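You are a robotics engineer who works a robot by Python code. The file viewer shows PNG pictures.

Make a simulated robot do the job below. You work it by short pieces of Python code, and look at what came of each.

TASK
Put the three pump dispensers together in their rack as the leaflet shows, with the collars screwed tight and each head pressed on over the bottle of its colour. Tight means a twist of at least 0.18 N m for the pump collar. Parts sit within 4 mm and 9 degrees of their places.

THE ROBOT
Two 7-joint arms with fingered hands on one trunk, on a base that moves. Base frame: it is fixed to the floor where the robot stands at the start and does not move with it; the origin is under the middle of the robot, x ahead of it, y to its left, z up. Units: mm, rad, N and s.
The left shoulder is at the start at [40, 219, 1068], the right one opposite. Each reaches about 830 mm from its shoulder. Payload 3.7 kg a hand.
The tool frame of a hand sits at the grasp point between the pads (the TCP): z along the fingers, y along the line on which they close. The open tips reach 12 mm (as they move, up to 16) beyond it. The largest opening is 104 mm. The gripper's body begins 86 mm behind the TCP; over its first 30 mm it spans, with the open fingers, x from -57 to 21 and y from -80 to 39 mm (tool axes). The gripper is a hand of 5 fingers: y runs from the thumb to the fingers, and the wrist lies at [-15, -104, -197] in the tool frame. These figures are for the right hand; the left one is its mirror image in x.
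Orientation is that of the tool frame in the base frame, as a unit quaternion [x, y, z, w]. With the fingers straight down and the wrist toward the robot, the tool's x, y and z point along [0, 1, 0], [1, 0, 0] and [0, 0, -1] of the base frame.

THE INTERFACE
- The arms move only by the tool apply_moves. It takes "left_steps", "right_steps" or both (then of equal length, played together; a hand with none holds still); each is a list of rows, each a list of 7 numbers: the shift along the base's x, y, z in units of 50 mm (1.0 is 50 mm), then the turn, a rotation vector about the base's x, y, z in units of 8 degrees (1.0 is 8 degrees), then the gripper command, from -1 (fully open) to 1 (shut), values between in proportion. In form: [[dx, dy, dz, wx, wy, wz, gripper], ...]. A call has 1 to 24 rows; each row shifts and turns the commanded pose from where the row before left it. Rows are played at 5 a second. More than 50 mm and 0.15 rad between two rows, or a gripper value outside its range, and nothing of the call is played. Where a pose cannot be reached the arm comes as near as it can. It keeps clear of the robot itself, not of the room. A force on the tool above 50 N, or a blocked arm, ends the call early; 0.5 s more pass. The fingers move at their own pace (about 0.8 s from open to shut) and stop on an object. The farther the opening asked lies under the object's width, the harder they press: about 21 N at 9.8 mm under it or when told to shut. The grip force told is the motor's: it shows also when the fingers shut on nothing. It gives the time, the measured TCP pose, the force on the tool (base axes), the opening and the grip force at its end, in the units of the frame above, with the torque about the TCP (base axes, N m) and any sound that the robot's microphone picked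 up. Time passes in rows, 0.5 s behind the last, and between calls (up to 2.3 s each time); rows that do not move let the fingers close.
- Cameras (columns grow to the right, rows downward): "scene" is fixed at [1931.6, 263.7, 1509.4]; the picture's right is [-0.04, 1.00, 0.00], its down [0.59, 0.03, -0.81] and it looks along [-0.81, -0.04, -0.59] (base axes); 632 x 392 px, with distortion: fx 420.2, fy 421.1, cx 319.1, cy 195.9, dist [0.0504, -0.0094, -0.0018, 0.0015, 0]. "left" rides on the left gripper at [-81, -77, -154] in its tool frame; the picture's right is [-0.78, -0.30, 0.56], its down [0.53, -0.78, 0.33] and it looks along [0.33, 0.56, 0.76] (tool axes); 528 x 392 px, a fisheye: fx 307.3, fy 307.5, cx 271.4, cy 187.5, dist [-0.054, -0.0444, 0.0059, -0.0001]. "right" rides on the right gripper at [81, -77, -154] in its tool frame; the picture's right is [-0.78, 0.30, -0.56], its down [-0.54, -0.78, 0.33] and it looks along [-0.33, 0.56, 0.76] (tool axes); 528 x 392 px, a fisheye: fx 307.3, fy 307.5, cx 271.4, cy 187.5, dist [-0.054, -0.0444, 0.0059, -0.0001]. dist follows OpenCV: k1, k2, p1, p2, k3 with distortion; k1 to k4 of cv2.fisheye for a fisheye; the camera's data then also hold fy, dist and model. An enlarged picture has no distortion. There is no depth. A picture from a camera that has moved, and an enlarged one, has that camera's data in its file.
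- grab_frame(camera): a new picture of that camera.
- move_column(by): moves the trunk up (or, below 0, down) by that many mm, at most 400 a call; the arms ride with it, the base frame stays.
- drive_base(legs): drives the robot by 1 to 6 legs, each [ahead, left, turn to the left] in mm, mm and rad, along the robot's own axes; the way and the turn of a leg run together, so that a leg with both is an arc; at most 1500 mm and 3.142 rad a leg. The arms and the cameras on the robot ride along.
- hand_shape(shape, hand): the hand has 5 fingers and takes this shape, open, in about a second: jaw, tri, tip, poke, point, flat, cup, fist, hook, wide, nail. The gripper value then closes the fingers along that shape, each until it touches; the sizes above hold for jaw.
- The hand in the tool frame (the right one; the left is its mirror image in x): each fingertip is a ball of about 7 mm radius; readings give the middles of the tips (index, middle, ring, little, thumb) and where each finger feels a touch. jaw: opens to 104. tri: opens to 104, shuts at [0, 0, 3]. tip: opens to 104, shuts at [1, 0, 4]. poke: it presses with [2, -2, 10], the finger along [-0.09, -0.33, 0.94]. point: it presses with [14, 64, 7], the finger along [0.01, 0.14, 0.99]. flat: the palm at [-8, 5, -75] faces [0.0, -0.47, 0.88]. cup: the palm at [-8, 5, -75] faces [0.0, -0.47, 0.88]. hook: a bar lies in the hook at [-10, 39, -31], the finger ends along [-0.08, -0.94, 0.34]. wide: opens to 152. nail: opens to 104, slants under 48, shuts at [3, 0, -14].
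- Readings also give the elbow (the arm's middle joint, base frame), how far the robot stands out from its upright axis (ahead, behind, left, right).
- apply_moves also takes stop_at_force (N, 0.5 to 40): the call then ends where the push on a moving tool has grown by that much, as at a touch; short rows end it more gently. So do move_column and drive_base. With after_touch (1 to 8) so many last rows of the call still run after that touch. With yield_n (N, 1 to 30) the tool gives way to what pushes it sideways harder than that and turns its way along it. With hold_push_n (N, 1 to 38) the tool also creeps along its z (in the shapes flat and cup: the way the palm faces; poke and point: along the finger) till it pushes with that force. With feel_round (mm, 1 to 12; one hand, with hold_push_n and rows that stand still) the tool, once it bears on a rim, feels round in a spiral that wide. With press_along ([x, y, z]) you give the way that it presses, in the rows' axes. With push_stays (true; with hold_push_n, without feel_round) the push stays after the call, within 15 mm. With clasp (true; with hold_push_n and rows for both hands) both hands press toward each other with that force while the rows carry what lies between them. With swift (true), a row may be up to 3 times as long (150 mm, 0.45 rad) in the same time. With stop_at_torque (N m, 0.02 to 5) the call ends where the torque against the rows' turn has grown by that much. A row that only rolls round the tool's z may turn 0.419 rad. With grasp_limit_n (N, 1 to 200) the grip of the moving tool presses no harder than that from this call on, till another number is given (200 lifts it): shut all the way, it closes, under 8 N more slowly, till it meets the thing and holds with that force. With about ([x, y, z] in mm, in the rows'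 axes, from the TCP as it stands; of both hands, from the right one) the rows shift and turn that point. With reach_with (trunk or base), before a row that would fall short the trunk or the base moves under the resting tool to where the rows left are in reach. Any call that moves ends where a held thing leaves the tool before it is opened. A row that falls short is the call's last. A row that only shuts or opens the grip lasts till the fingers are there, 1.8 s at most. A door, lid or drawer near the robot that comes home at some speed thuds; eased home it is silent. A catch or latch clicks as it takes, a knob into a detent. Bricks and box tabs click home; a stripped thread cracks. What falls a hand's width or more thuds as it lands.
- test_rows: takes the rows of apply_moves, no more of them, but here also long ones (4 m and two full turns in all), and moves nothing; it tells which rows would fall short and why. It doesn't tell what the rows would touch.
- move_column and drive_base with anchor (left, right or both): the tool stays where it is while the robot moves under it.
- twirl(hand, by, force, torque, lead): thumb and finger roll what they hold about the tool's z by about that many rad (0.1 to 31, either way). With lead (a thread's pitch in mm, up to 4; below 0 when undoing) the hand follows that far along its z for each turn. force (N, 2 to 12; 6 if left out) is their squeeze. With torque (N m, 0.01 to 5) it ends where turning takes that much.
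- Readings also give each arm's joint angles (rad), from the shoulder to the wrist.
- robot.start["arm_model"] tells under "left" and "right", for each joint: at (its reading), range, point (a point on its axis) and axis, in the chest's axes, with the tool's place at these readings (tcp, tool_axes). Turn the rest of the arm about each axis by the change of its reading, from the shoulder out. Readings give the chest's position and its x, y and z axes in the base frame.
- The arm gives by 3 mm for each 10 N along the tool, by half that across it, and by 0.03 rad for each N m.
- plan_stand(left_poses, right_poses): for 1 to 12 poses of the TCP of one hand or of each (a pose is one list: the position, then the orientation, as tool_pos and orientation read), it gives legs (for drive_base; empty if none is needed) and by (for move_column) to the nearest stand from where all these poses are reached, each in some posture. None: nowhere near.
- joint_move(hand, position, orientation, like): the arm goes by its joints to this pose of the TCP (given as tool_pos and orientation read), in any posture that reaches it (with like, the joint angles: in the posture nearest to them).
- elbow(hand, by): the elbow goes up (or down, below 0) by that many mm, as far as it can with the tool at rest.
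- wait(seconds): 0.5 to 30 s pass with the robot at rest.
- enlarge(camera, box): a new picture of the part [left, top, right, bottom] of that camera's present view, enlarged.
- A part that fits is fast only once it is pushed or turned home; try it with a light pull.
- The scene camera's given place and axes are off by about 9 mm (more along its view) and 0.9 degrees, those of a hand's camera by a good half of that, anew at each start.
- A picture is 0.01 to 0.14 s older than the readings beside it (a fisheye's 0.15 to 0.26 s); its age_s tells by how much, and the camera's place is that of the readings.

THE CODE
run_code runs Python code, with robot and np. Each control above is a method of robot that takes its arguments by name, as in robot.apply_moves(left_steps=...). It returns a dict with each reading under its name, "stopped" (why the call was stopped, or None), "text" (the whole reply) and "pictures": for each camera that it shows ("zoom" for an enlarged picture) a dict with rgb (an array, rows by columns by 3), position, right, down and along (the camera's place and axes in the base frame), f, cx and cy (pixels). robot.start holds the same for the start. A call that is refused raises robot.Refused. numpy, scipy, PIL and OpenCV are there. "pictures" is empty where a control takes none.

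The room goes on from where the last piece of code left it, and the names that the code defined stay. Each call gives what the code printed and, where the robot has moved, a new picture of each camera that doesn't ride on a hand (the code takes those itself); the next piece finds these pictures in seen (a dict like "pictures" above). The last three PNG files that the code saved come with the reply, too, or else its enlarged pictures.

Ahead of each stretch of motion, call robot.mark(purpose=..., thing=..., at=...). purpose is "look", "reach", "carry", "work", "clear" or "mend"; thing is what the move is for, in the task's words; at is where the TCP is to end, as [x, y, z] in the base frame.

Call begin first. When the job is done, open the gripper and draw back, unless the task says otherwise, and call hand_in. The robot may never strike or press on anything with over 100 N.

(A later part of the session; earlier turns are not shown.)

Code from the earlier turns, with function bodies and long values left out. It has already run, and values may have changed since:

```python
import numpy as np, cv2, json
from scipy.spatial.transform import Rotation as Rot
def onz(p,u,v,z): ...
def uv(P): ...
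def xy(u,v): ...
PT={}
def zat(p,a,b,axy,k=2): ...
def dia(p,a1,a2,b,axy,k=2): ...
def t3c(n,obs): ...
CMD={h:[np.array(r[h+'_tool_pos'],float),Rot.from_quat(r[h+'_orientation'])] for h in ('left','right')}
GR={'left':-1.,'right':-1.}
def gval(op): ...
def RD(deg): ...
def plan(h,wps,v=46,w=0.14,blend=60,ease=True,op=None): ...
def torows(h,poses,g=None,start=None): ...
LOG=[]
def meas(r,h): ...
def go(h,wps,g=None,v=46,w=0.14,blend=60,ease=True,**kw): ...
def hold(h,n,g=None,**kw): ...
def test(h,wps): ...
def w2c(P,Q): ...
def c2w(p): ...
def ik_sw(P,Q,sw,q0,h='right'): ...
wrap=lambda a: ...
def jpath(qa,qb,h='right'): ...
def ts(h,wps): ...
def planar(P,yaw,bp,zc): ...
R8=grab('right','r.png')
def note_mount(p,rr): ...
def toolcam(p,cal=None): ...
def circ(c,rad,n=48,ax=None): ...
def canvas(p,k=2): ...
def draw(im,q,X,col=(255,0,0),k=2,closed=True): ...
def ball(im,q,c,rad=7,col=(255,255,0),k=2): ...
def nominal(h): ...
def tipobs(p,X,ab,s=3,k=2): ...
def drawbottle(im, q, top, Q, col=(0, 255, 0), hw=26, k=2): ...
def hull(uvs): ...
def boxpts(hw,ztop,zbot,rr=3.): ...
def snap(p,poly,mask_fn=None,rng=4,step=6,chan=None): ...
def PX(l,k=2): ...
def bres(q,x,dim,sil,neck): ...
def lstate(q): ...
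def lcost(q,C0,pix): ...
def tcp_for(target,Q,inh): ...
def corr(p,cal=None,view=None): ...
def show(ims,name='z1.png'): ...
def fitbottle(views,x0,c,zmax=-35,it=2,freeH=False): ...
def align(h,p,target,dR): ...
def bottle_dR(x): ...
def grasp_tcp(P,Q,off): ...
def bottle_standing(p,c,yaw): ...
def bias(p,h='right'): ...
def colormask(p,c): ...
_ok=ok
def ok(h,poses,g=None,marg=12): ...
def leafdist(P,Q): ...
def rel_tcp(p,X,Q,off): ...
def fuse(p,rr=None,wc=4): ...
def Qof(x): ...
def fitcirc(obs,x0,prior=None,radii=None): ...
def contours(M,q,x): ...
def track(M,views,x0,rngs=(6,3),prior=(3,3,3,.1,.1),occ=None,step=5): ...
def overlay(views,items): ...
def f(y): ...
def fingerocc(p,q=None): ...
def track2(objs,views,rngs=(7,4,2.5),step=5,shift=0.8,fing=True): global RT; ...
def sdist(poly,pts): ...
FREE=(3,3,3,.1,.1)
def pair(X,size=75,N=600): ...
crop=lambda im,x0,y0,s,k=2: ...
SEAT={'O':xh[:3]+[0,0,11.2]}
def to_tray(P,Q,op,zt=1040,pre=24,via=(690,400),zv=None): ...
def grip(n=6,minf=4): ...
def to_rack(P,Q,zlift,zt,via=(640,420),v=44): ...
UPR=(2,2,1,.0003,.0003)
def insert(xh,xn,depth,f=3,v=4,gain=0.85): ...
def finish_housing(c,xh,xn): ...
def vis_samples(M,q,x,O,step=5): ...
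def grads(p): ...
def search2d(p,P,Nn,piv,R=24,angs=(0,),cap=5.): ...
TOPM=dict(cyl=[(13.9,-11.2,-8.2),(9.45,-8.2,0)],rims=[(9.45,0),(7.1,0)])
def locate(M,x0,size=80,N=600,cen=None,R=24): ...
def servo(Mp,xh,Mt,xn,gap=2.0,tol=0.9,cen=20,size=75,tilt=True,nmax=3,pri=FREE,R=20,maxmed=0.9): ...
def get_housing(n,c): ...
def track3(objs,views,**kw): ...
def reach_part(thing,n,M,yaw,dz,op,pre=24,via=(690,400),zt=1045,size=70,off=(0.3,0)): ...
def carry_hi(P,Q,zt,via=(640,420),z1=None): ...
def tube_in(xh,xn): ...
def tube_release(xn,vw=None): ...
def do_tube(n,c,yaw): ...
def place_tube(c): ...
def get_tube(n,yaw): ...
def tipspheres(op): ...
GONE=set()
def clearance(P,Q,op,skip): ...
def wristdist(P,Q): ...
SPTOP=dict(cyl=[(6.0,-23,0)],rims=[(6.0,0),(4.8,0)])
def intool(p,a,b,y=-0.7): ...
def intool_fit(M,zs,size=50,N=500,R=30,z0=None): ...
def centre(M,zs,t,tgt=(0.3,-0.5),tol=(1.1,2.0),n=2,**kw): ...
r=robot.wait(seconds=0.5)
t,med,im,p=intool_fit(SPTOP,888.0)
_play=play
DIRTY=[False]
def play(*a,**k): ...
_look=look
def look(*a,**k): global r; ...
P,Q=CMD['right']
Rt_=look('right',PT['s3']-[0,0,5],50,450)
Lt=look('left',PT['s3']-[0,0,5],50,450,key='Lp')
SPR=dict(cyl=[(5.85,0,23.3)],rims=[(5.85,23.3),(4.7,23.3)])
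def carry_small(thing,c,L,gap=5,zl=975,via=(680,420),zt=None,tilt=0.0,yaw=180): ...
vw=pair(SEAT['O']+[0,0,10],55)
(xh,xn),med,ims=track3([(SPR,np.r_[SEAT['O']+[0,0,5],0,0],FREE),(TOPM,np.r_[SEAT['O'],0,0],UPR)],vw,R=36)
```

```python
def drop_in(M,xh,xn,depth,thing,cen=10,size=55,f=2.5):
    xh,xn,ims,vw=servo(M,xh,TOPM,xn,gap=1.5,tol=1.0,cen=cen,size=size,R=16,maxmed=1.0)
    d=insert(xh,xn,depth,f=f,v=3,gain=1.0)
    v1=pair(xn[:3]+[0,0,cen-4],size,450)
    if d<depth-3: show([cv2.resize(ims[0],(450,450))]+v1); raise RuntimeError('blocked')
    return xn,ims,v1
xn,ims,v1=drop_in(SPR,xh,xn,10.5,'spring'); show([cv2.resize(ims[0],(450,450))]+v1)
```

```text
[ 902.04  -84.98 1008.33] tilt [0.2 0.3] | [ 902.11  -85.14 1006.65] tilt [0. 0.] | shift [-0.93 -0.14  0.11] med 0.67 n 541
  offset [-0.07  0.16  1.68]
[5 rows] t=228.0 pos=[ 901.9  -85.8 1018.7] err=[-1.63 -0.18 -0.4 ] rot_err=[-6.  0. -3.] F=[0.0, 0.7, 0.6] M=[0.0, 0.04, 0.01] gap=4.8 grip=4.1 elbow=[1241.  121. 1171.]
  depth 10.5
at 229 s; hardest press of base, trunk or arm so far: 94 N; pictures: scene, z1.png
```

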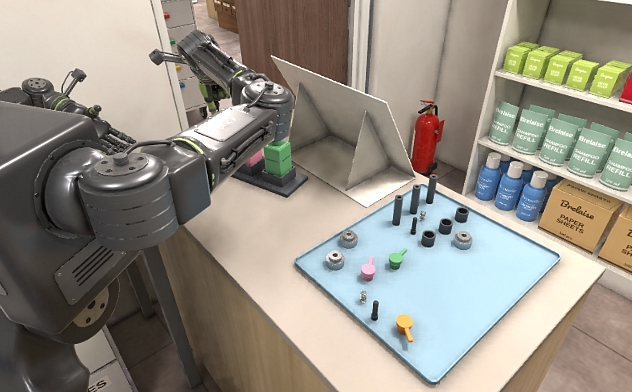

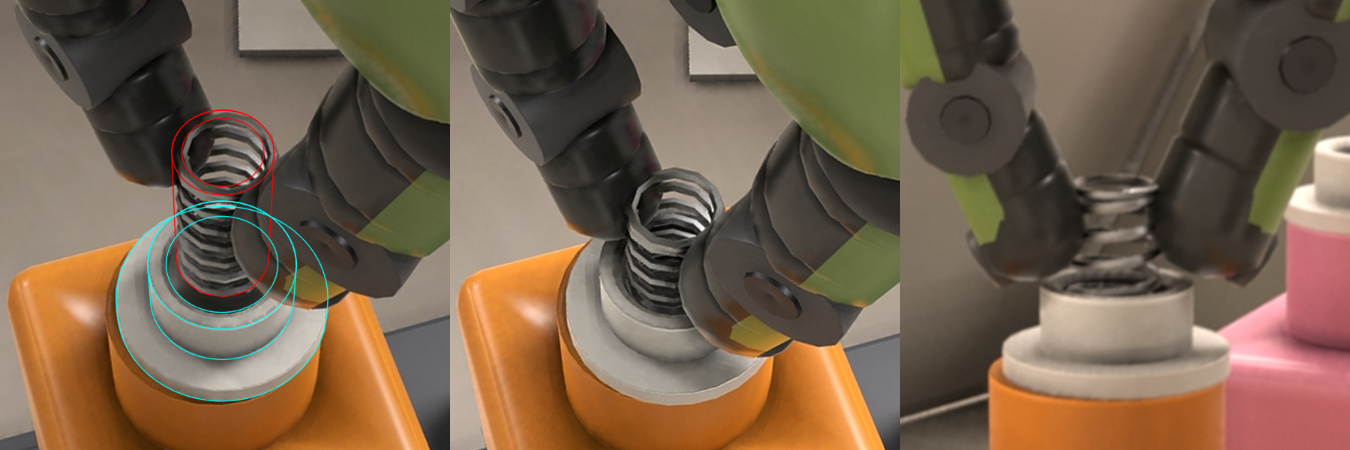

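```python
def release(thing,op=24):
    robot.mark(purpose='clear',thing=thing,at=CMD['right'][0].tolist())
    hold('right',1,g=gval(op),quiet=True)
release('spring'); SEAT['O']=xn[:3].copy()
v2=pair(SEAT['O']-[0,0,2],36,450)
def get_small(thing,n,M,yaw,dz,via,zs,op=24,pre=20,zt=1045,Q=None,force=4):
    Pg,Qg,med,im,xs=reach_part(thing,n,M,yaw,dz,op,pre=pre,via=via,size=55,off=(0.3,-0.5),zt=zt)
    print('  clearance',clearance(Pg,Qg,op,n))
    if med>1.15 or np.linalg.norm(xs[:2]-PT[n][:2])>5: show([im]); raise RuntimeError('locate')
    go('right',[(np.r_[Pg[:2],Pg[2]+15],Qg),(Pg,None)],v=10,blend=3,g=[gval(op),gval(op),gval(op-3)],quiet=True)
    t,med,im2,p=intool_fit(M,zs)
    t,im3=centre(M,zs,t,n=1)
    if abs(t[0]-0.3)>1.5: show([im2]); raise RuntimeError('centre')
    grip(force,2.5); GONE.add(n); return im2
im=get_small('spring','s2',SPTOP,145,-0.3,(735,400),888.0)
Rt_=look('right',PT['s2']-[0,0,5],50,450)
show(v2+[cv2.resize(im,(450,450)),Rt_])
```

```text
leaflet clearance 43
[19 rows] t=235.2 pos=[1150.   445.4  905.6] err=[ 1.09 -0.47 -2.03] rot_err=[-5.  6. -1.] F=[0.6, 0.1, 0.2] M=[0.0, 0.04, 0.01] gap=23.5 grip=0.0 elbow=[1521.  320. 1159.]
  [1149.88  445.91  887.93] tilt [0. 0.] | shift [-0. -0. -0.] med 0.81 n 157
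  moved by [0.73 0.57] bias [0.03 0.19 0.51]
  clearance (np.float64(9.4), 'm2')
  in tool [ 0.06 -0.93  0.09] med 0.62
[2 rows] t=238.7 pos=[1149.1  445.6  889.7] err=[-0.58 -1.03  2.07] rot_err=[-6.  8. -1.] F=[0.4, -0.6, 1.7] M=[0.0, -0.01, 0.0] gap=4.0 grip=3.6 elbow=[1523.  319. 1150.]
   tips [1.4, 9.2, 5.2] [-0.1, -12.1, 3.4] touch [[1.3, 4.7, 4.2], None, None, None, [1.0, -6.2, 2.6]]
at 239 s; hardest press of base, trunk or arm so far: 94 N; pictures: scene, z1.png
```

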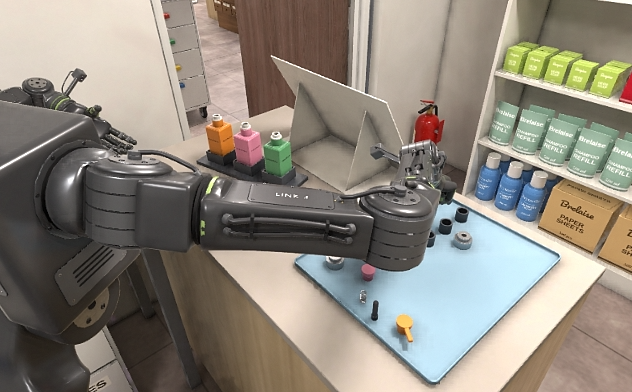

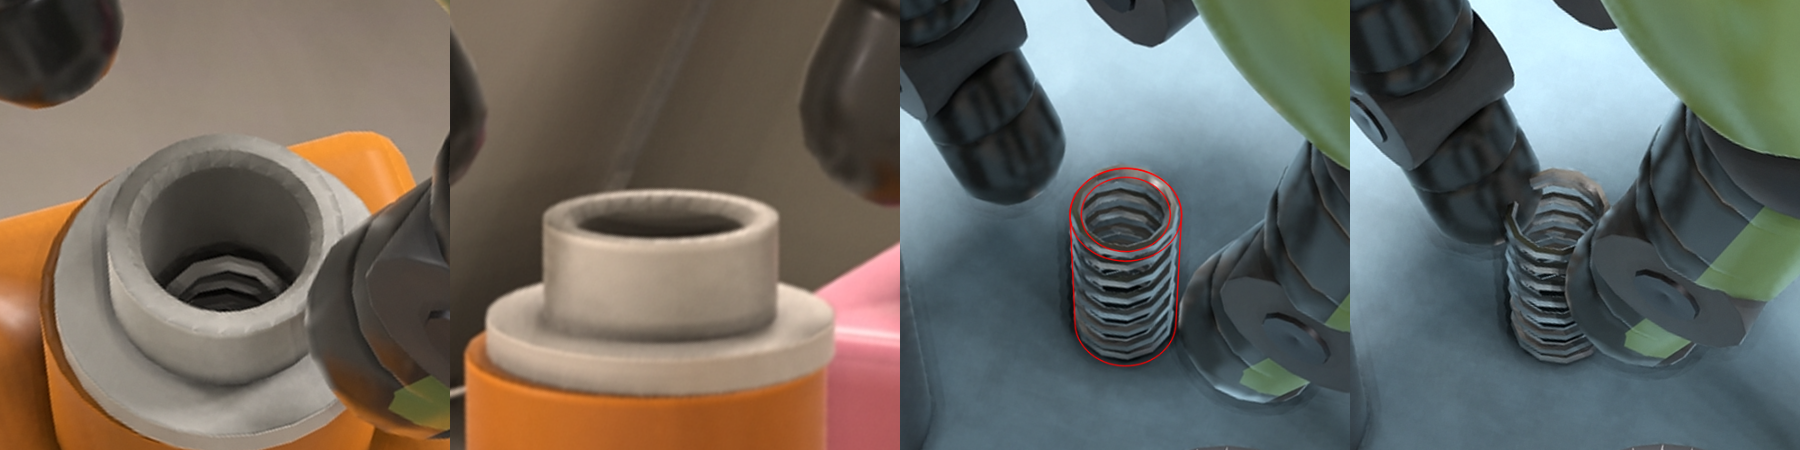

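```python
def place_spring(c,via):
    carry_small('spring',c,22.5,via=via,tilt=0.02)
    vw=pair(SEAT[c]+[0,0,10],55)
    (xh,xn),med,ims=track3([(SPR,np.r_[SEAT[c]+[0,0,5],0,0],FREE),(TOPM,np.r_[SEAT[c],0,0],UPR)],vw,R=36); print('  off',xh[:3]-xn[:3])
    globals().update(XH=xh,XN=xn,IMS=ims,VW=vw)
    if med>0.9 or np.linalg.norm(xh[3:])>0.15: show(ims); raise RuntimeError('track')
    xn,im2,v1=drop_in(SPR,xh,xn,10.5,'spring'); release('spring'); SEAT[c]=xn[:3].copy()
    return [cv2.resize(im2[0],(450,450)),v1[1]['rgb'],look('right',SEAT[c]-[0,0,2],36,450)['rgb']]
o=place_spring('P',(740,400)); show(o)
im=get_small('spring','s1',SPTOP,140,-0.3,(650,450),888.0)
Rt_=look('right',PT['s1']-[0,0,5],50,450); show(o+[Rt_])
```

```text
leaflet clearance 44
[19 rows] t=243.5 pos=[ 946.1    2.7 1034.9] err=[-2.2  -0.05  0.5 ] rot_err=[-8. -3.  3.] F=[-0.2, 0.4, 0.1] M=[-0.02, 0.02, 0.0] gap=2.8 grip=3.8 elbow=[1282.  199. 1173.]
  [ 946.4     2.94 1009.6 ] tilt [ 0.7 -0.5] | [ 948.47    2.93 1006.29] tilt [0. 0.] | shift [-1.29 -0.16  0.64] med 0.65 n 585
  off [-2.07  0.01  3.32]
  [ 949.6     3.84 1007.24] tilt [-0.6 -0.3] | [ 948.49    2.1  1007.15] tilt [0. 0.] | shift [-0.78  0.85  0.23] med 0.68 n 531
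  offset [1.12 1.74 0.09]
  [ 948.31    1.77 1008.96] tilt [-0.4  0.3] | [ 948.51    2.07 1007.11] tilt [-0.  0.] | shift [-0.82  0.55  0.71] med 0.68 n 498
  offset [-0.21 -0.3   1.85]
[5 rows] t=248.3 pos=[ 947.9   -0.1 1023.1] err=[-1.76 -1.72  1.46] rot_err=[-7.  3.  3.] F=[1.0, -0.6, 0.4] M=[0.01, 0.02, -0.01] gap=2.8 grip=4.2 elbow=[1286.  203. 1164.]
  depth 10.5
leaflet clearance 85
[15 rows] t=254.6 pos=[1394.1  300.7  906.9] err=[ 0.26 -1.69 -0.73] rot_err=[-5.  6.  1.] F=[-0.8, 1.0, -1.1] M=[0.0, 0.04, 0.02] gap=23.5 grip=0.1 elbow=[1755.  234. 1217.]
  [1395.14  302.68  887.93] tilt [0. 0.] | shift [-0. -0. -0.] med 0.84 n 156
  moved by [1.11 0.84] bias [-0.06  0.53  0.29]
  clearance (np.float64(17.2), 'hP')
  in tool [-0.2  -2.81 -0.28] med 0.82
  in tool [ 0.41 -0.55 -0.07] med 0.89
[2 rows] t=259.4 pos=[1395.6  301.9  888.2] err=[-1.17 -0.87  0.57] rot_err=[-5.  6. -2.] F=[-0.6, -0.5, 0.0] M=[0.04, -0.04, -0.02] gap=4.7 grip=4.1 elbow=[1754.  240. 1215.]
   tips [0.4, 9.8, 5.2] [-0.5, -12.3, 3.4] touch [[1.2, 5.2, 5.0], None, None, None, [0.4, -6.4, 2.4]]
at 260 s; hardest press of base, trunk or arm so far: 94 N; pictures: scene, z1.png
```

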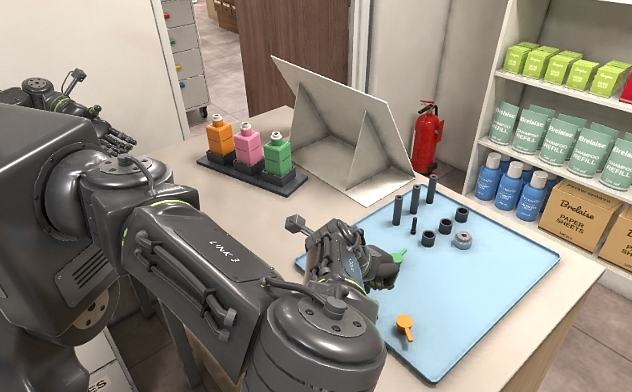

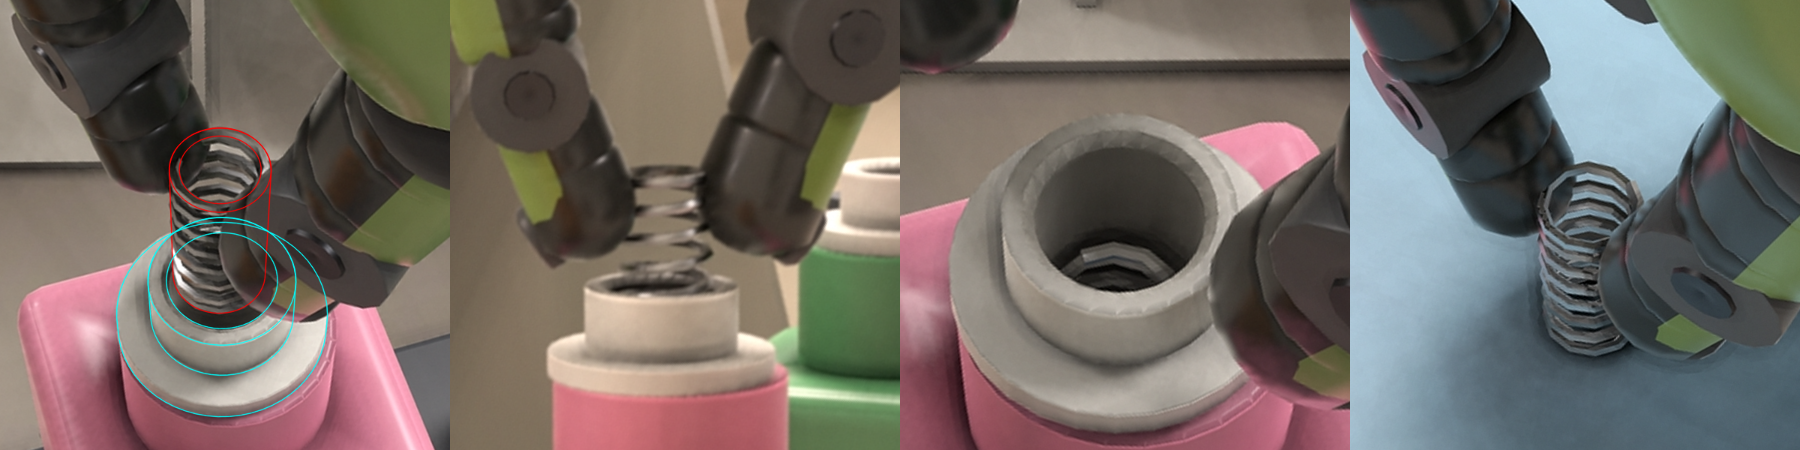

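```python
o=place_spring('G',(650,450)); show(o)
STOP=dict(cyl=[(6.05,-43,-36),(4.75,-36,-0.8)],rims=[(3.6,0)])
Pg,Qg,med,im,xs=reach_part('pump stem','m2',STOP,150,-3.5,24,pre=24,via=(720,400),size=70,off=(0.3,-0.5))
Lt=look('left',PT['m2']-[0,0,10],80,450,key='Lp'); show(o+[cv2.resize(im,(450,450))]); show([im,cv2.resize(Lt['rgb'],(600,600))],'z2.png'); print(Pg)
```

```text
leaflet clearance 54
[15 rows] t=263.4 pos=[ 993.9   88.7 1032.9] err=[-4.35 -1.36 -1.84] rot_err=[-7. -2.  3.] F=[0.7, 0.5, 0.5] M=[0.0, -0.01, 0.02] gap=4.4 grip=4.0 elbow=[1345.  262. 1170.]
  [ 997.14   90.64 1009.93] tilt [ 1.6 -3. ] | [ 999.25   90.12 1007.12] tilt [-0.  0.] | shift [-1.5   0.47  0.26] med 0.69 n 570
  off [-2.11  0.52  2.81]
  [ 999.95   90.27 1008.62] tilt [0.1 1.9] | [ 999.22   89.96 1007.02] tilt [-0.  0.] | shift [-0.9   0.65  0.08] med 0.64 n 545
  offset [0.73 0.31 1.6 ]
[5 rows] t=267.0 pos=[ 998.1   88.9 1023.2] err=[-2.84 -1.01  1.95] rot_err=[-5. -1.  2.] F=[-0.6, 0.0, 0.0] M=[0.0, -0.01, 0.01] gap=3.6 grip=3.6 elbow=[1359.  268. 1160.]
  depth 10.5
leaflet clearance 58
[13 rows] t=273.3 pos=[1192.7  418.2  929.1] err=[-3.56 -1.18  0.02] rot_err=[-4. -0. -3.] F=[0.1, 0.7, 0.7] M=[-0.03, 0.03, 0.03] gap=25.6 grip=0.1 elbow=[1575.  323. 1175.]
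  [1199.22  418.99  908.58] tilt [0. 0.] | shift [-0. -0.  0.] med 0.49 n 124
  moved by [2.68 0.12] bias [ 1.39  0.45 -0.39]
[1200.33  419.95  905.08]
at 274 s; hardest press of base, trunk or arm so far: 94 N; pictures: scene, z1.png, z2.png
```

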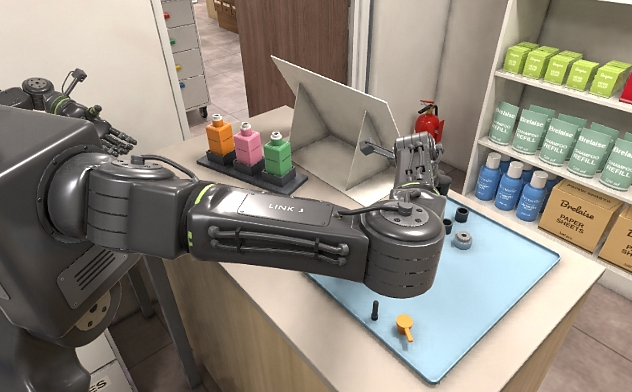

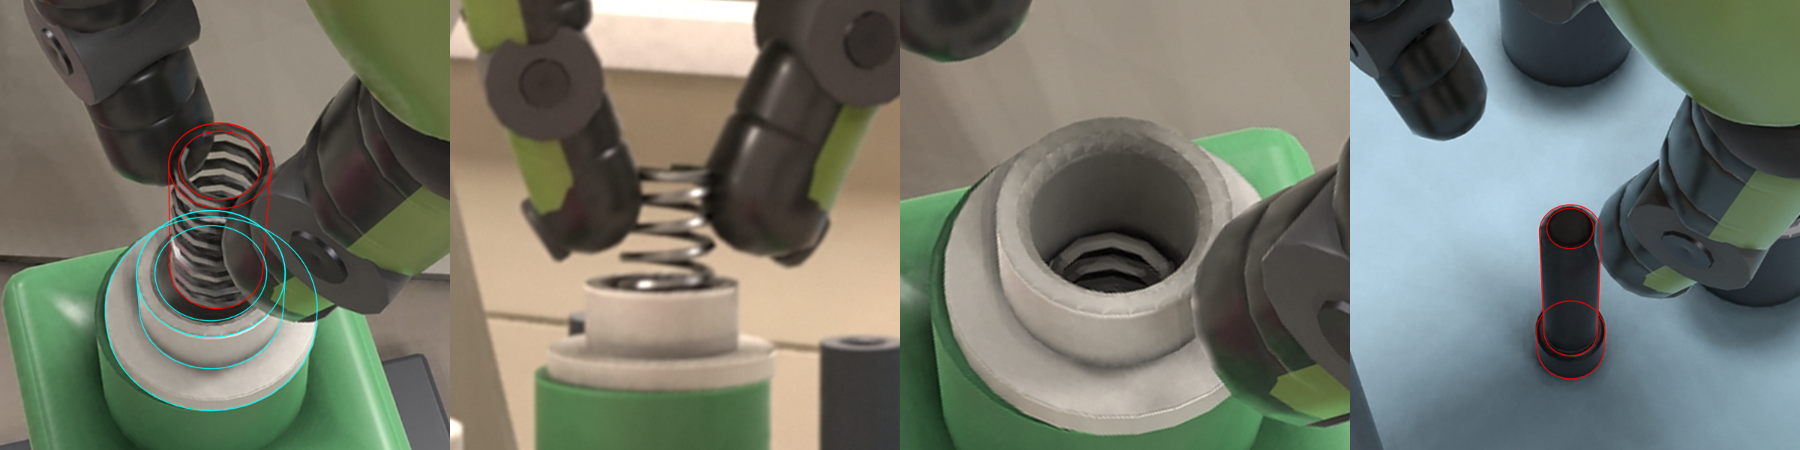

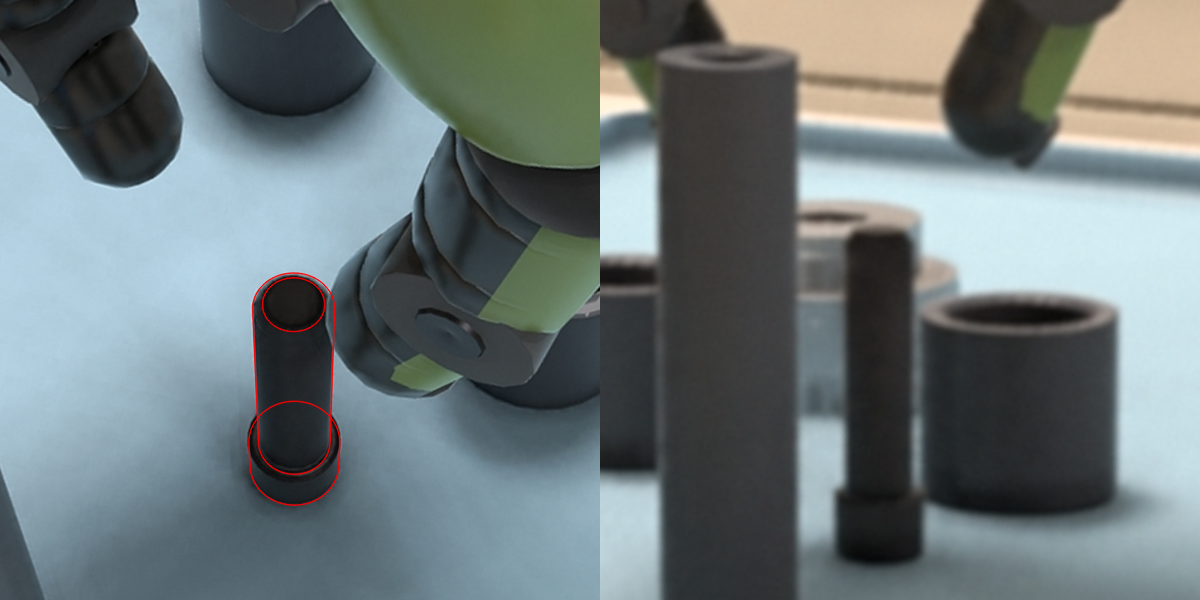

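```python
STOP=dict(cyl=[(5.9,-43.5,-35.6),(4.45,-35.6,-0.8)],rims=[(3.5,0)])
STEM=dict(cyl=[(5.9,0,7.9),(4.45,7.9,42.7)],rims=[(3.5,43.5),(5.9,7.9)])
def grip(n=6,minf=4):
    hold('right',2,g=1,grasp_limit_n=n,quiet=True)
    if r['right_gripper_force']<minf: hold('right',3,g=1,quiet=True)
    T=r.get('right_touch'); print('   grip',r['right_gripper_force'],'gap',r['right_finger_gap'],'tips',r['right_fingertips'][0],r['right_fingertips'][4],'touch',T)
    assert r['right_gripper_force']>=minf and T and T[0] and T[4] and T[0][1]-T[4][1]>4
def anchor():
    e=np.mean([l[2] for l in LOG if l[0]=='right'][-8:],0); CMD['right'][0]=CMD['right'][0]+e
    for i,l in enumerate(LOG):
        if l[0]=='right': LOG[i]=(l[0],l[1],l[2]-e,l[3])
    return e
go('right',[(np.r_[Pg[:2],Pg[2]+17],Qg),(Pg,None)],v=10,blend=3,g=[gval(24),gval(24),gval(20)],quiet=True)
t,med,im2,p=intool_fit(STOP,908.2,size=70)
t,im3=centre(STOP,908.2,t,n=1,tol=(0.9,1.5),size=70)
assert abs(t[0]-0.3)<1.3
grip(4,2.5); GONE.add('m2'); print(anchor())
carry_small('pump stem','O',40,zl=995,via=(720,400),tilt=0.02)
vw=pair(SEAT['O']+[0,0,20],75)
(xh,xn),med,ims=track3([(STEM,np.r_[SEAT['O']+[0,0,5],0,0],FREE),(TOPM,np.r_[SEAT['O'],0,0],UPR)],vw,R=32); show(ims); print(xh[:3]-xn[:3])
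```

```text
in tool [ 0.85  1.8  -2.66] med 0.57
  in tool [ 0.77  0.05 -3.01] med 0.67
   grip 4.0 gap 2.0 tips [1.2, 8.2, 4.9] [0.6, -10.5, 3.1] touch [[1.2, 4.6, 4.8], None, None, None, [-0.1, -6.7, 2.6]]
[-2.36 -1.05  0.25]
leaflet clearance 75
[20 rows] t=282.6 pos=[ 902.   -85.9 1051. ] err=[ 0.09 -1.06 -0.66] rot_err=[-6. -0. -3.] F=[-0.2, 0.5, 1.0] M=[0.0, 0.0, -0.01] gap=1.5 grip=3.8 elbow=[1236.  108. 1174.]
  [ 903.61  -85.46 1009.76] tilt [ 0.2 -2.6] | [ 902.6   -85.44 1006.76] tilt [-0.  0.] | shift [-0.62  0.   -0.46] med 0.63 n 597
[ 1.   -0.03  3.  ]
at 283 s; hardest press of base, trunk or arm so far: 94 N; pictures: scene, z1.png
```

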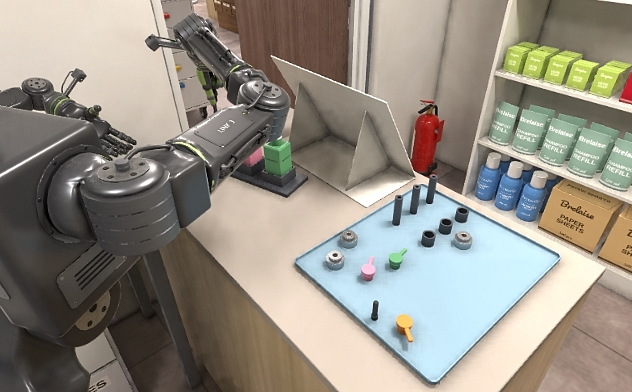

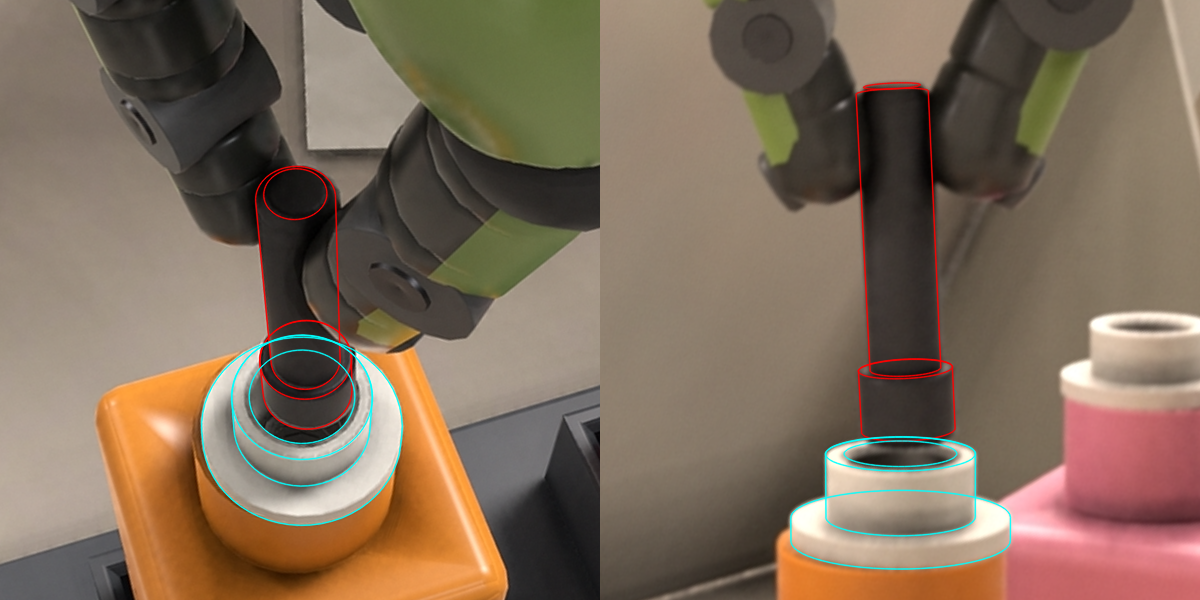

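```python
STEMIN=dict(cyl=[(4.45,-31,-0.8)],rims=[(3.5,0)]); STEMTOP={}
def stem_state(c):
    vw=pair(SEAT[c]+[0,0,14],62,500)
    (xs,xn),med,ims=track3([(STEMIN,np.r_[SEAT[c]+[0,0,33],0,0],(3,3,2,.08,.08)),(TOPM,np.r_[SEAT[c],0,0],UPR)],vw,R=28)
    SEAT[c]=xn[:3].copy(); STEMTOP[c]=xs.copy(); print('  stem top',xs[:3]-xn[:3],np.degrees(xs[3:]).round(1)); return ims
xn,im2,v1=drop_in(STEM,xh,xn,11,'pump stem',cen=20,size=75); SEAT['O']=xn[:3].copy()
release('pump stem'); ims=stem_state('O'); show([cv2.resize(v1[1]['rgb'],(500,500))]+ims)
```

```text
[ 903.75  -84.92 1008.23] tilt [ 0.1 -0.1] | [ 902.6   -86.24 1007.04] tilt [-0.  0.] | shift [ 0.16  0.16 -0.65] med 0.53 n 572
  offset [1.15 1.32 1.19]
  [ 903.16  -86.25 1009.15] tilt [ 0.2 -0.2] | [ 902.54  -86.73 1007.17] tilt [-0.  0.] | shift [ 0.73  0.24 -0.44] med 0.52 n 562
  offset [0.62 0.48 1.97]
[5 rows] t=287.3 pos=[ 902.9  -87.2 1037.7] err=[ 1.87 -0.75  0.18] rot_err=[-5. -0. -1.] F=[0.0, -0.9, -0.4] M=[0.01, 0.0, -0.03] gap=1.5 grip=3.9 elbow=[1240.  120. 1164.]
  depth 11.0
  [ 903.12  -87.07 1038.95] tilt [-0.8  0.6] | [ 902.49  -86.83 1007.1 ] tilt [-0.  0.] | shift [ 0.73 -0.04 -0.19] med 0.63 n 541
  stem top [ 0.63 -0.24 31.85] [-0.8  0.6]
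at 290 s; hardest press of base, trunk or arm so far: 94 N; pictures: scene, z1.png
```

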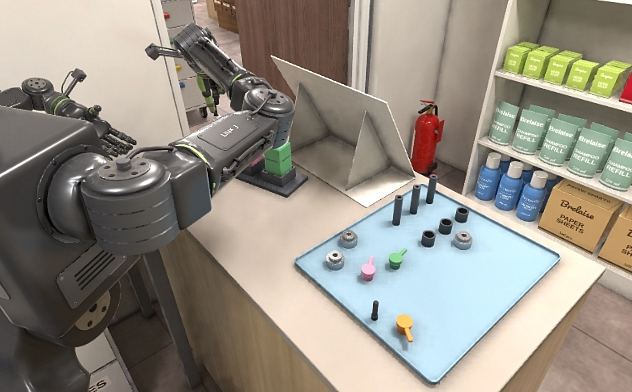

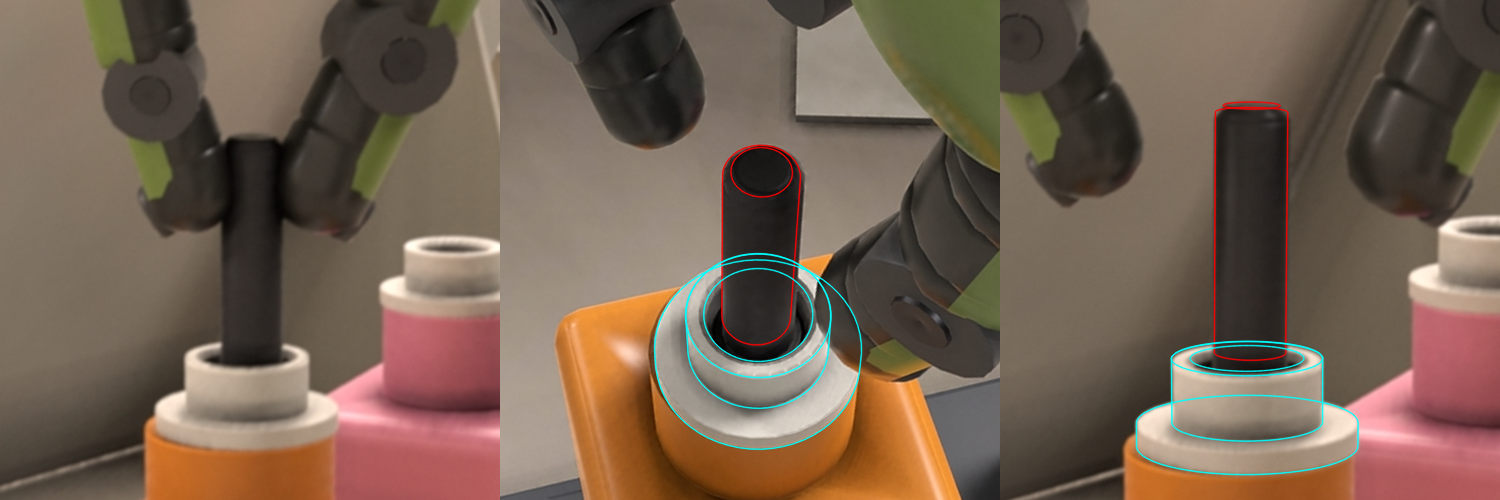

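```python
def get_stem(n,yaw,via,dz=-3.5,zt=1068,op=24):
    Pg,Qg,med,im,xs=reach_part('pump stem',n,STOP,yaw,dz,op,pre=24,via=via,size=70,off=(0.5,-0.5),zt=zt)
    print('  clearance',clearance(Pg,Qg,op,n))
    if med>1.0 or np.linalg.norm(xs[:2]-PT[n][:2])>5: show([im]); raise RuntimeError('locate')
    go('right',[(np.r_[Pg[:2],Pg[2]+17],Qg),(Pg,None)],v=10,blend=3,g=[gval(op),gval(op),gval(op-4)],quiet=True)
    t,med,im2,p=intool_fit(STOP,908.2,size=70)
    t,im3=centre(STOP,908.2,t,n=1,tol=(1.0,2.0),size=70,tgt=(0.5,-0.5))
    if abs(t[0]-0.5)>1.4: show([im2]); raise RuntimeError('centre')
    grip(4,2.5); GONE.add(n)
def place_stem(c,via,L=40,zl=995,**kw):
    carry_small('pump stem',c,L,gap=5,zl=zl,via=via,tilt=0.055,**kw)
    finish_stem(c)
def finish_stem(c):
    vw=pair(SEAT[c]+[0,0,20],75)
    (xh,xn),med,ims=track3([(STEM,np.r_[SEAT[c]+[0,0,4],0,0],FREE),(TOPM,np.r_[SEAT[c],0,0],UPR)],vw,R=32); print('  off',xh[:3]-xn[:3])
    globals().update(XH=xh,XN=xn,IMS=ims,VW=vw)
    if med>0.9 or np.linalg.norm(xh[3:])>0.15: show(ims); raise RuntimeError('track')
    xn,im2,v1=drop_in(STEM,xh,xn,11,'pump stem',cen=20,size=75); SEAT[c]=xn[:3].copy()
    release('pump stem'); im3=stem_state(c); show([cv2.resize(im2[0],(500,500))]+im3)
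get_stem('m3',150,(650,460))
place_stem('P',(680,460))
```

```text
leaflet clearance 118
[18 rows] t=294.4 pos=[1434.1  322.1  928.9] err=[-0.03 -0.01 -0.18] rot_err=[-6.  3.  3.] F=[0.1, 0.8, -0.1] M=[-0.04, -0.02, -0.04] gap=23.8 grip=0.1 elbow=[1792.  185. 1228.]
  [1434.25  321.75  908.58] tilt [-0.  0.] | shift [ 0. -0. -0.] med 0.64 n 101
  moved by [-0.07  0.32] bias [-0.16  0.08  0.17]
  clearance (np.float64(32.7), 'hO')
  in tool [ 0.4  -0.07 -3.38] med 0.49
   grip 4.5 gap 3.1 tips [1.1, 9.3, 4.9] [-0.4, -11.2, 3.6] touch [[0.9, 4.4, 4.1], None, None, None, [0.7, -6.3, 2.8]]
leaflet clearance 87
[18 rows] t=303.1 pos=[ 949.9    2.3 1053.4] err=[ 0.19 -0.07  1.3 ] rot_err=[-6.  2. -3.] F=[-0.2, 0.1, -0.5] M=[-0.04, 0.02, 0.01] gap=3.4 grip=3.9 elbow=[1286.  196. 1164.]
  [ 950.14    2.45 1013.14] tilt [0.6 0.7] | [ 948.61    1.7  1007.04] tilt [-0.  0.] | shift [-0.13  0.24 -0.03] med 0.74 n 571
  off [1.53 0.75 6.11]
  [ 950.04    1.74 1007.67] tilt [ 0.6 -2.1] | [ 948.35    0.94 1007.32] tilt [-0.  0.] | shift [-0.36 -0.27 -0.15] med 0.55 n 536
  offset [1.69 0.8  0.35]
  [ 948.76    0.56 1008.89] tilt [-0.1 -0.1] | [ 948.47    1.09 1007.38] tilt [-0.  0.] | shift [-0.16 -0.22 -0.02] med 0.66 n 535
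  offset [ 0.29 -0.53  1.51]
[5 rows] t=308.1 pos=[ 947.3    0.5 1034.3] err=[ 0.13 -1.64 -1.88] rot_err=[-7.  2. -4.] F=[0.7, -0.2, -0.2] M=[0.02, -0.02, -0.01] gap=2.3 grip=3.7 elbow=[1288.  200. 1146.]
  depth 11.0
  [ 947.95    1.37 1039.15] tilt [-0.5  0.1] | [ 948.52    1.31 1006.9 ] tilt [0. 0.] | shift [ 0.24 -0.56 -0.4 ] med 0.61 n 487
  stem top [-0.56  0.06 32.24] [-0.5  0.1]
at 311 s; hardest press of base, trunk or arm so far: 94 N; pictures: scene, z1.png
```

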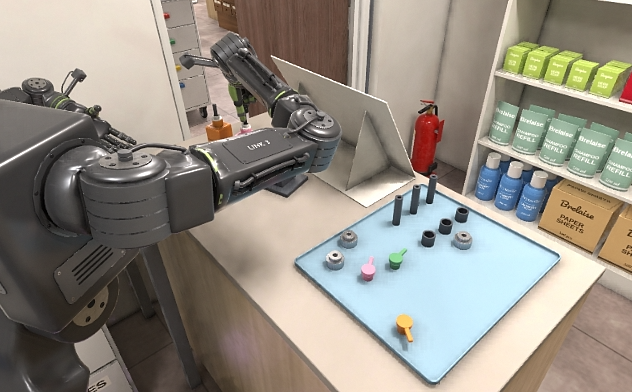

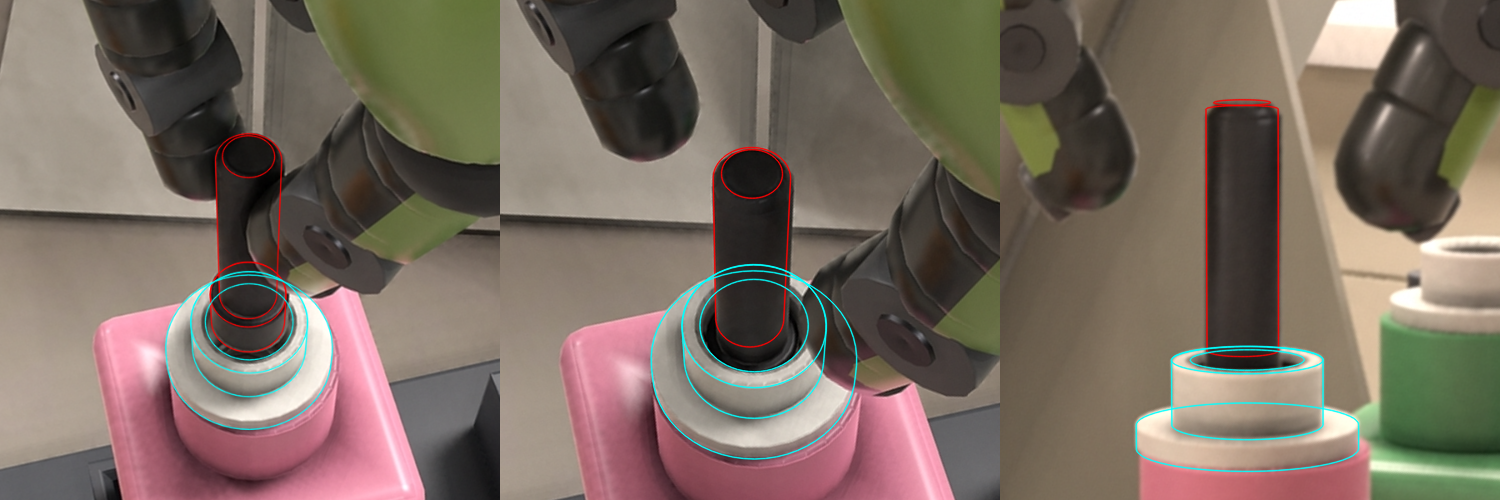

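```python
(xm,xt2),med,ims=track3([(STOP,np.r_[PT['m1'],0,0],(3,3,.02,.0005,.0005)),(dict(cyl=[(9.0,-86,-10.7)],rims=[(9.0,-10.7)]),np.r_[PT['t2'],0,0],(3,3,.02,.0005,.0005))],[Rm1],R=30); show(ims)
print(PT['m1'],xm[:3],PT['t1'],PT['t2'],xt2[:3])
print('support',uv(onz(corr(R8),193,131,858)),uv(onz(corr(R8),219,156,858)))
BODY=[((8,35,-85),14),((-10,35,-85),13),((-45,28,-85),14),((-45,25,-105),16),((0,20,-110),22),((81,-77,-160),32),((45,-85,-170),25),((-15,-104,-197),55),((-15,-50,-130),48)]
def sheetdist(P,Q,op):
    C,rad=tipspheres(op); C=np.r_[C,[b[0] for b in BODY]]; rad=np.r_[rad,[b[1] for b in BODY]]; X=P+Q.apply(C); w=uv(X)
    a=np.array([66,857.]);b=np.array([230,1127.]); pz=np.c_[w[:,1],X[:,2]]; t=np.clip((pz-a)@(b-a)/((b-a)@(b-a)),0,1); d2=np.linalg.norm(pz-a-t[:,None]*(b-a),axis=1)
    return (np.hypot(d2,np.maximum(0,w[:,0]-630))-rad).min()
res=[]
for yaw in range(180,216,3):
  for lean in range(-10,26,5):
    for pit in (-5,0,5):
      Q=RD(yaw)*Rot.from_euler('y',lean,degrees=True)*Rot.from_euler('x',pit,degrees=True)
      P=PT['m1']*[1,1,0]+[0,0,908.2-4.0]-Q.apply([0.5,-0.5,3.7]); cl=clearance(P,Q,20,'m1'); wd=wristdist(P,Q)
      if wd<600: res.append((float(cl[0]),cl[1],yaw,lean,pit,round(min(sheetdist(P+[0,0,dz],Q,20) for dz in (0,40,80))),round(wd)))
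res.sort(reverse=True); [print(x) for x in res[:8]]; print([x for x in res if x[4]==0][:6]); print(RD(190).apply([0,0,-1]),(RD(190)*Rot.from_euler('y',10,degrees=True)).apply([0,0,-1]))
```

```text
[1091.04  437.85  908.58] tilt [ 0. -0.] | [1119.94  426.72  950.97] tilt [0. 0.] | shift [ 0.  0. -0.] med 0.27 n 290
[1091.35  440.    908.58] [1091.04  437.85  908.58] [1077.69  472.78  950.97] [1120.54  427.68  950.97] [1119.94  426.72  950.97]
Traceback (most recent call last):
  File "code110", line 4, in <module>
    print('support',uv(onz(corr(R8),193,131,858)),uv(onz(corr(R8),219,156,858)))
                           ~~~~^^^^
  File "code51", line 4, in corr
    q=_corr(p,cal,view)
  File "code29", line 18, in corr
    d=CAL[p['cam']] if cal is None else cal
          ~^^^^^^^
KeyError: 'cam'
at 311 s; hardest press of base, trunk or arm so far: 94 N; pictures: z1.png
```

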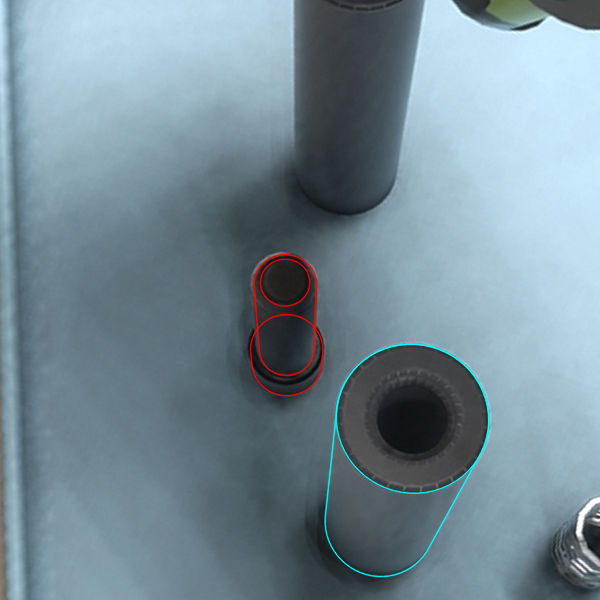

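```python
PT['m1']=xm[:3].copy(); PT['t2']=xt2[:3].copy(); PT['t1']=np.array([1076.6,471.6,951.])
BODY=[((8,35,-85),14),((-10,35,-85),13),((-45,28,-85),14),((-45,25,-105),16),((0,20,-110),22),((81,-77,-160),32),((45,-85,-170),25),((-15,-104,-197),55),((-15,-50,-130),48)]
def sheetdist(P,Q,op):
    C,rad=tipspheres(op); C=np.r_[C,[b[0] for b in BODY]]; rad=np.r_[rad,[b[1] for b in BODY]]; X=P+Q.apply(C); w=uv(X)
    a=np.array([66,857.]);b=np.array([230,1127.]); pz=np.c_[w[:,1],X[:,2]]; t=np.clip((pz-a)@(b-a)/((b-a)@(b-a)),0,1); d2=np.linalg.norm(pz-a-t[:,None]*(b-a),axis=1)
    return (np.hypot(d2,np.maximum(0,w[:,0]-630))-rad).min()
res=[]
for yaw in range(180,221,3):
  for lean in range(-25,26,5):
    for pit in (-5,0,5):
      Q=RD(yaw)*Rot.from_euler('y',lean,degrees=True)*Rot.from_euler('x',pit,degrees=True)
      P=PT['m1']*[1,1,0]+[0,0,908.2-4.0]-Q.apply([0.5,-0.5,3.7]); cl=clearance(P,Q,20,'m1'); wd=wristdist(P,Q)
      if wd<602: res.append((float(cl[0]),cl[1],yaw,lean,pit,round(min(sheetdist(P+[0,0,dz],Q,20) for dz in (0,40,80))),round(wd)))
res.sort(reverse=True); [print(x) for x in res[:8]]; print([x for x in res if x[4]==0][:8]); print((RD(190)*Rot.from_euler('y',10,degrees=True)).apply([0,0,-1]),RD(190).apply([1,0,0]))
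```

```text
(8.1, 't2', 219, -15, -5, 22, 591)
(7.5, 't1', 216, -10, -5, 22, 601)
(6.8, 't2', 216, -10, 0, 14, 598)
(6.7, 't2', 219, -20, -5, 23, 576)
(6.7, 't2', 216, -15, -5, 21, 585)
(6.5, 't2', 213, -10, -5, 21, 595)
(6.4, 't2', 219, -10, 5, 7, 600)
(5.9, 't2', 219, -15, 0, 15, 586)
[(6.8, 't2', 216, -10, 0, 14, 598), (5.9, 't2', 219, -15, 0, 15, 586), (5.3, 't2', 213, -10, 0, 14, 592), (4.3, 't2', 216, -15, 0, 13, 581), (4.1, 't2', 207, -5, 0, 14, 599), (3.8, 't2', 210, -10, 0, 13, 587), (3.7, 't2', 219, -20, 0, 16, 570), (2.8, 't2', 213, -15, 0, 12, 576)]
[-0.03  0.17  0.98] [ 0.17 -0.98  0.  ]
at 311 s; hardest press of base, trunk or arm so far: 94 N; pictures: none, as the robot has not moved
```

```python
Qg=RD(216)*Rot.from_euler('y',-12,degrees=True)*Rot.from_euler('x',-4,degrees=True)
OFFM=np.array([0.5,-0.5,3.7]); Pg=PT['m1']*[1,1,0]+[0,0,908.2-5.0]-Qg.apply(OFFM)
print(clearance(Pg,Qg,20,'m1'),wristdist(Pg,Qg))
c=CMD['right'][0]
poses=plan('right',[(np.r_[c[:2],1068],None),(np.r_[xy(770,420),1062],RD(195)),(np.r_[xy(725,200),1010],Qg),(Pg+[0,0,75],None),(Pg+[0,0,48],None)],v=49,blend=[20,110,25,15])
print(len(poses),[round(sheetdist(P,Q,24)) for P,Q in poses],[round(leafdist(P,Q)) for P,Q in poses])
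assert min(sheetdist(P,Q,24) for P,Q in poses)>15
_ok('right',poses); print(ts('right',[(Pg+[0,0,48],Qg),(Pg,Qg)]))
robot.mark(purpose='reach',thing='pump stem',at=Pg.tolist())
play('right',poses,g=[GR['right']]*4+[gval(20)])
HOLD=dict(cyl=[(9.0,-45,0)],rims=[(9.0,0),(3.6,-1)])
p=look('right',(PT['m1']+PT['t2'])/2-[0,0,5],100,700)
(xt2,xm),med,ims=track3([(HOLD,np.r_[PT['t2']-[0,0,10.7],0,0],(3,3,.02,.0005,.0005)),(STOP,np.r_[PT['m1'],0,0],(3,3,.02,.0005,.0005))],[p],R=20); show(ims); print(xt2[:2]-PT['t2'][:2],xm[:2]-PT['m1'][:2],bias(p))
```

```text
(np.float64(7.2), 't2') 593.9802149662005
18 [95, 99, 101, 104, 106, 109, 112, 114, 118, 131, 139, 123, 98, 72, 56, 33, 21, 23] [86, 90, 92, 95, 98, 101, 104, 107, 110, 121, 126, 102, 69, 43, 29, 9, -3, -3]
every row is in reach
[18 rows] t=315.6 pos=[1090.7  437.9  955.9] err=[-0.32  0.42  0.95] rot_err=[-4. -4. -2.] F=[0.0, 0.9, 0.2] M=[-0.02, 0.0, 0.01] gap=17.4 grip=0.0 elbow=[1430.  301. 1150.]
code81:23: RuntimeWarning: Mean of empty slice.
  sc=np.minimum(np.maximum(gn-gt,0),cap).mean(1); i=sc.argmax()
numpy/_core/_methods.py:136: RuntimeWarning: invalid value encountered in divide
  ret = um.true_divide(
Traceback (most recent call last):
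  File "code112", line 14, in <module>
    (xt2,xm),med,ims=track3([(HOLD,np.r_[PT['t2']-[0,0,10.7],0,0],(3,3,.02,.0005,.0005)),(STOP,np.r_[PT['m1'],0,0],(3,3,.02,.0005,.0005))],[p],R=20); show(ims); print(xt2[:2]-PT['t2'][:2],xm[:2]-PT['m1'][:2],bias(p))
                     ~~~~~~^^^^^^^^^^^^^^^^^^^^^^^^^^^^^^^^^^^^^^^^^^^^^^^^^^^^^^^^^^^^^^^^^^^^^^^^^^^^^^^^^^^^^^^^^^^^^^^^^^^^^^^^^^^^^^^^^^^^^^^^^
  File "code83", line 4, in track3
    kw.setdefault('rngs',(7,4,2)); return _t3(objs,views,**kw)
                                          ~~~^^^^^^^^^^^^^^^^^
  File "code81", line 35, in track3
    sc,d,a=search2d(p,P,Nn,piv,R,angs if pr[3]>0.01 else (0,)); Rm=np.array([[np.cos(a),-np.sin(a)],[np.sin(a),np.cos(a)]])
    ^^^^^^
ValueError: not enough values to unpack (expected 3, got 1)
at 316 s; hardest press of base, trunk or arm so far: 94 N; pictures: scene, 676_zoom.png
```

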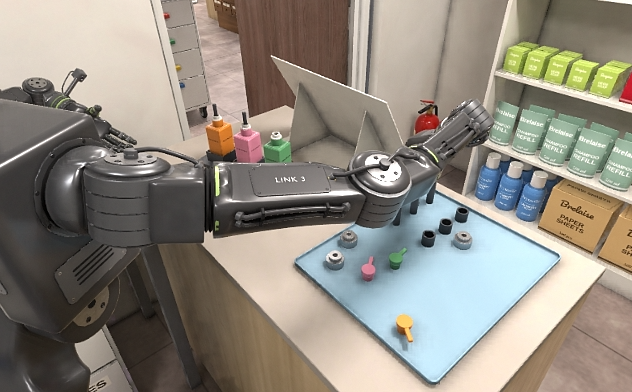

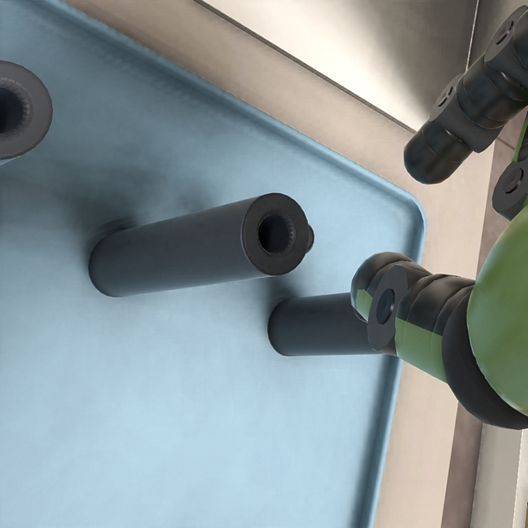

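```python
(xt2,),med,ims=track3([(HOLD,np.r_[PT['t2']-[0,0,10.7],0,0],(3,3,.02,.0005,.0005))],[p],R=20,fing=False)
dxy=xt2[:2]-PT['t2'][:2]; print(dxy,bias(p))
im=ims[0]; q=corr(p)
for c_ in contours(STOP,q,np.r_[PT['m1'][:2]+dxy,908.4,0,0])[1:]: cv2.polylines(im,[np.round(c_*16).astype(np.int32)],True,(0,255,255),1,cv2.LINE_AA,4)
Lt=look('left',PT['m1']+[0,0,25],110,700,key='Lp')
show([crop(im,180,130,350),Lt])
```

```text
[1119.31  427.39  940.27] tilt [-0. -0.] | shift [ 0. -0.  0.] med 0.64 n 199
[-0.63  0.67] [-0.25 -0.33 -0.41]
at 316 s; hardest press of base, trunk or arm so far: 94 N; pictures: z1.png
```

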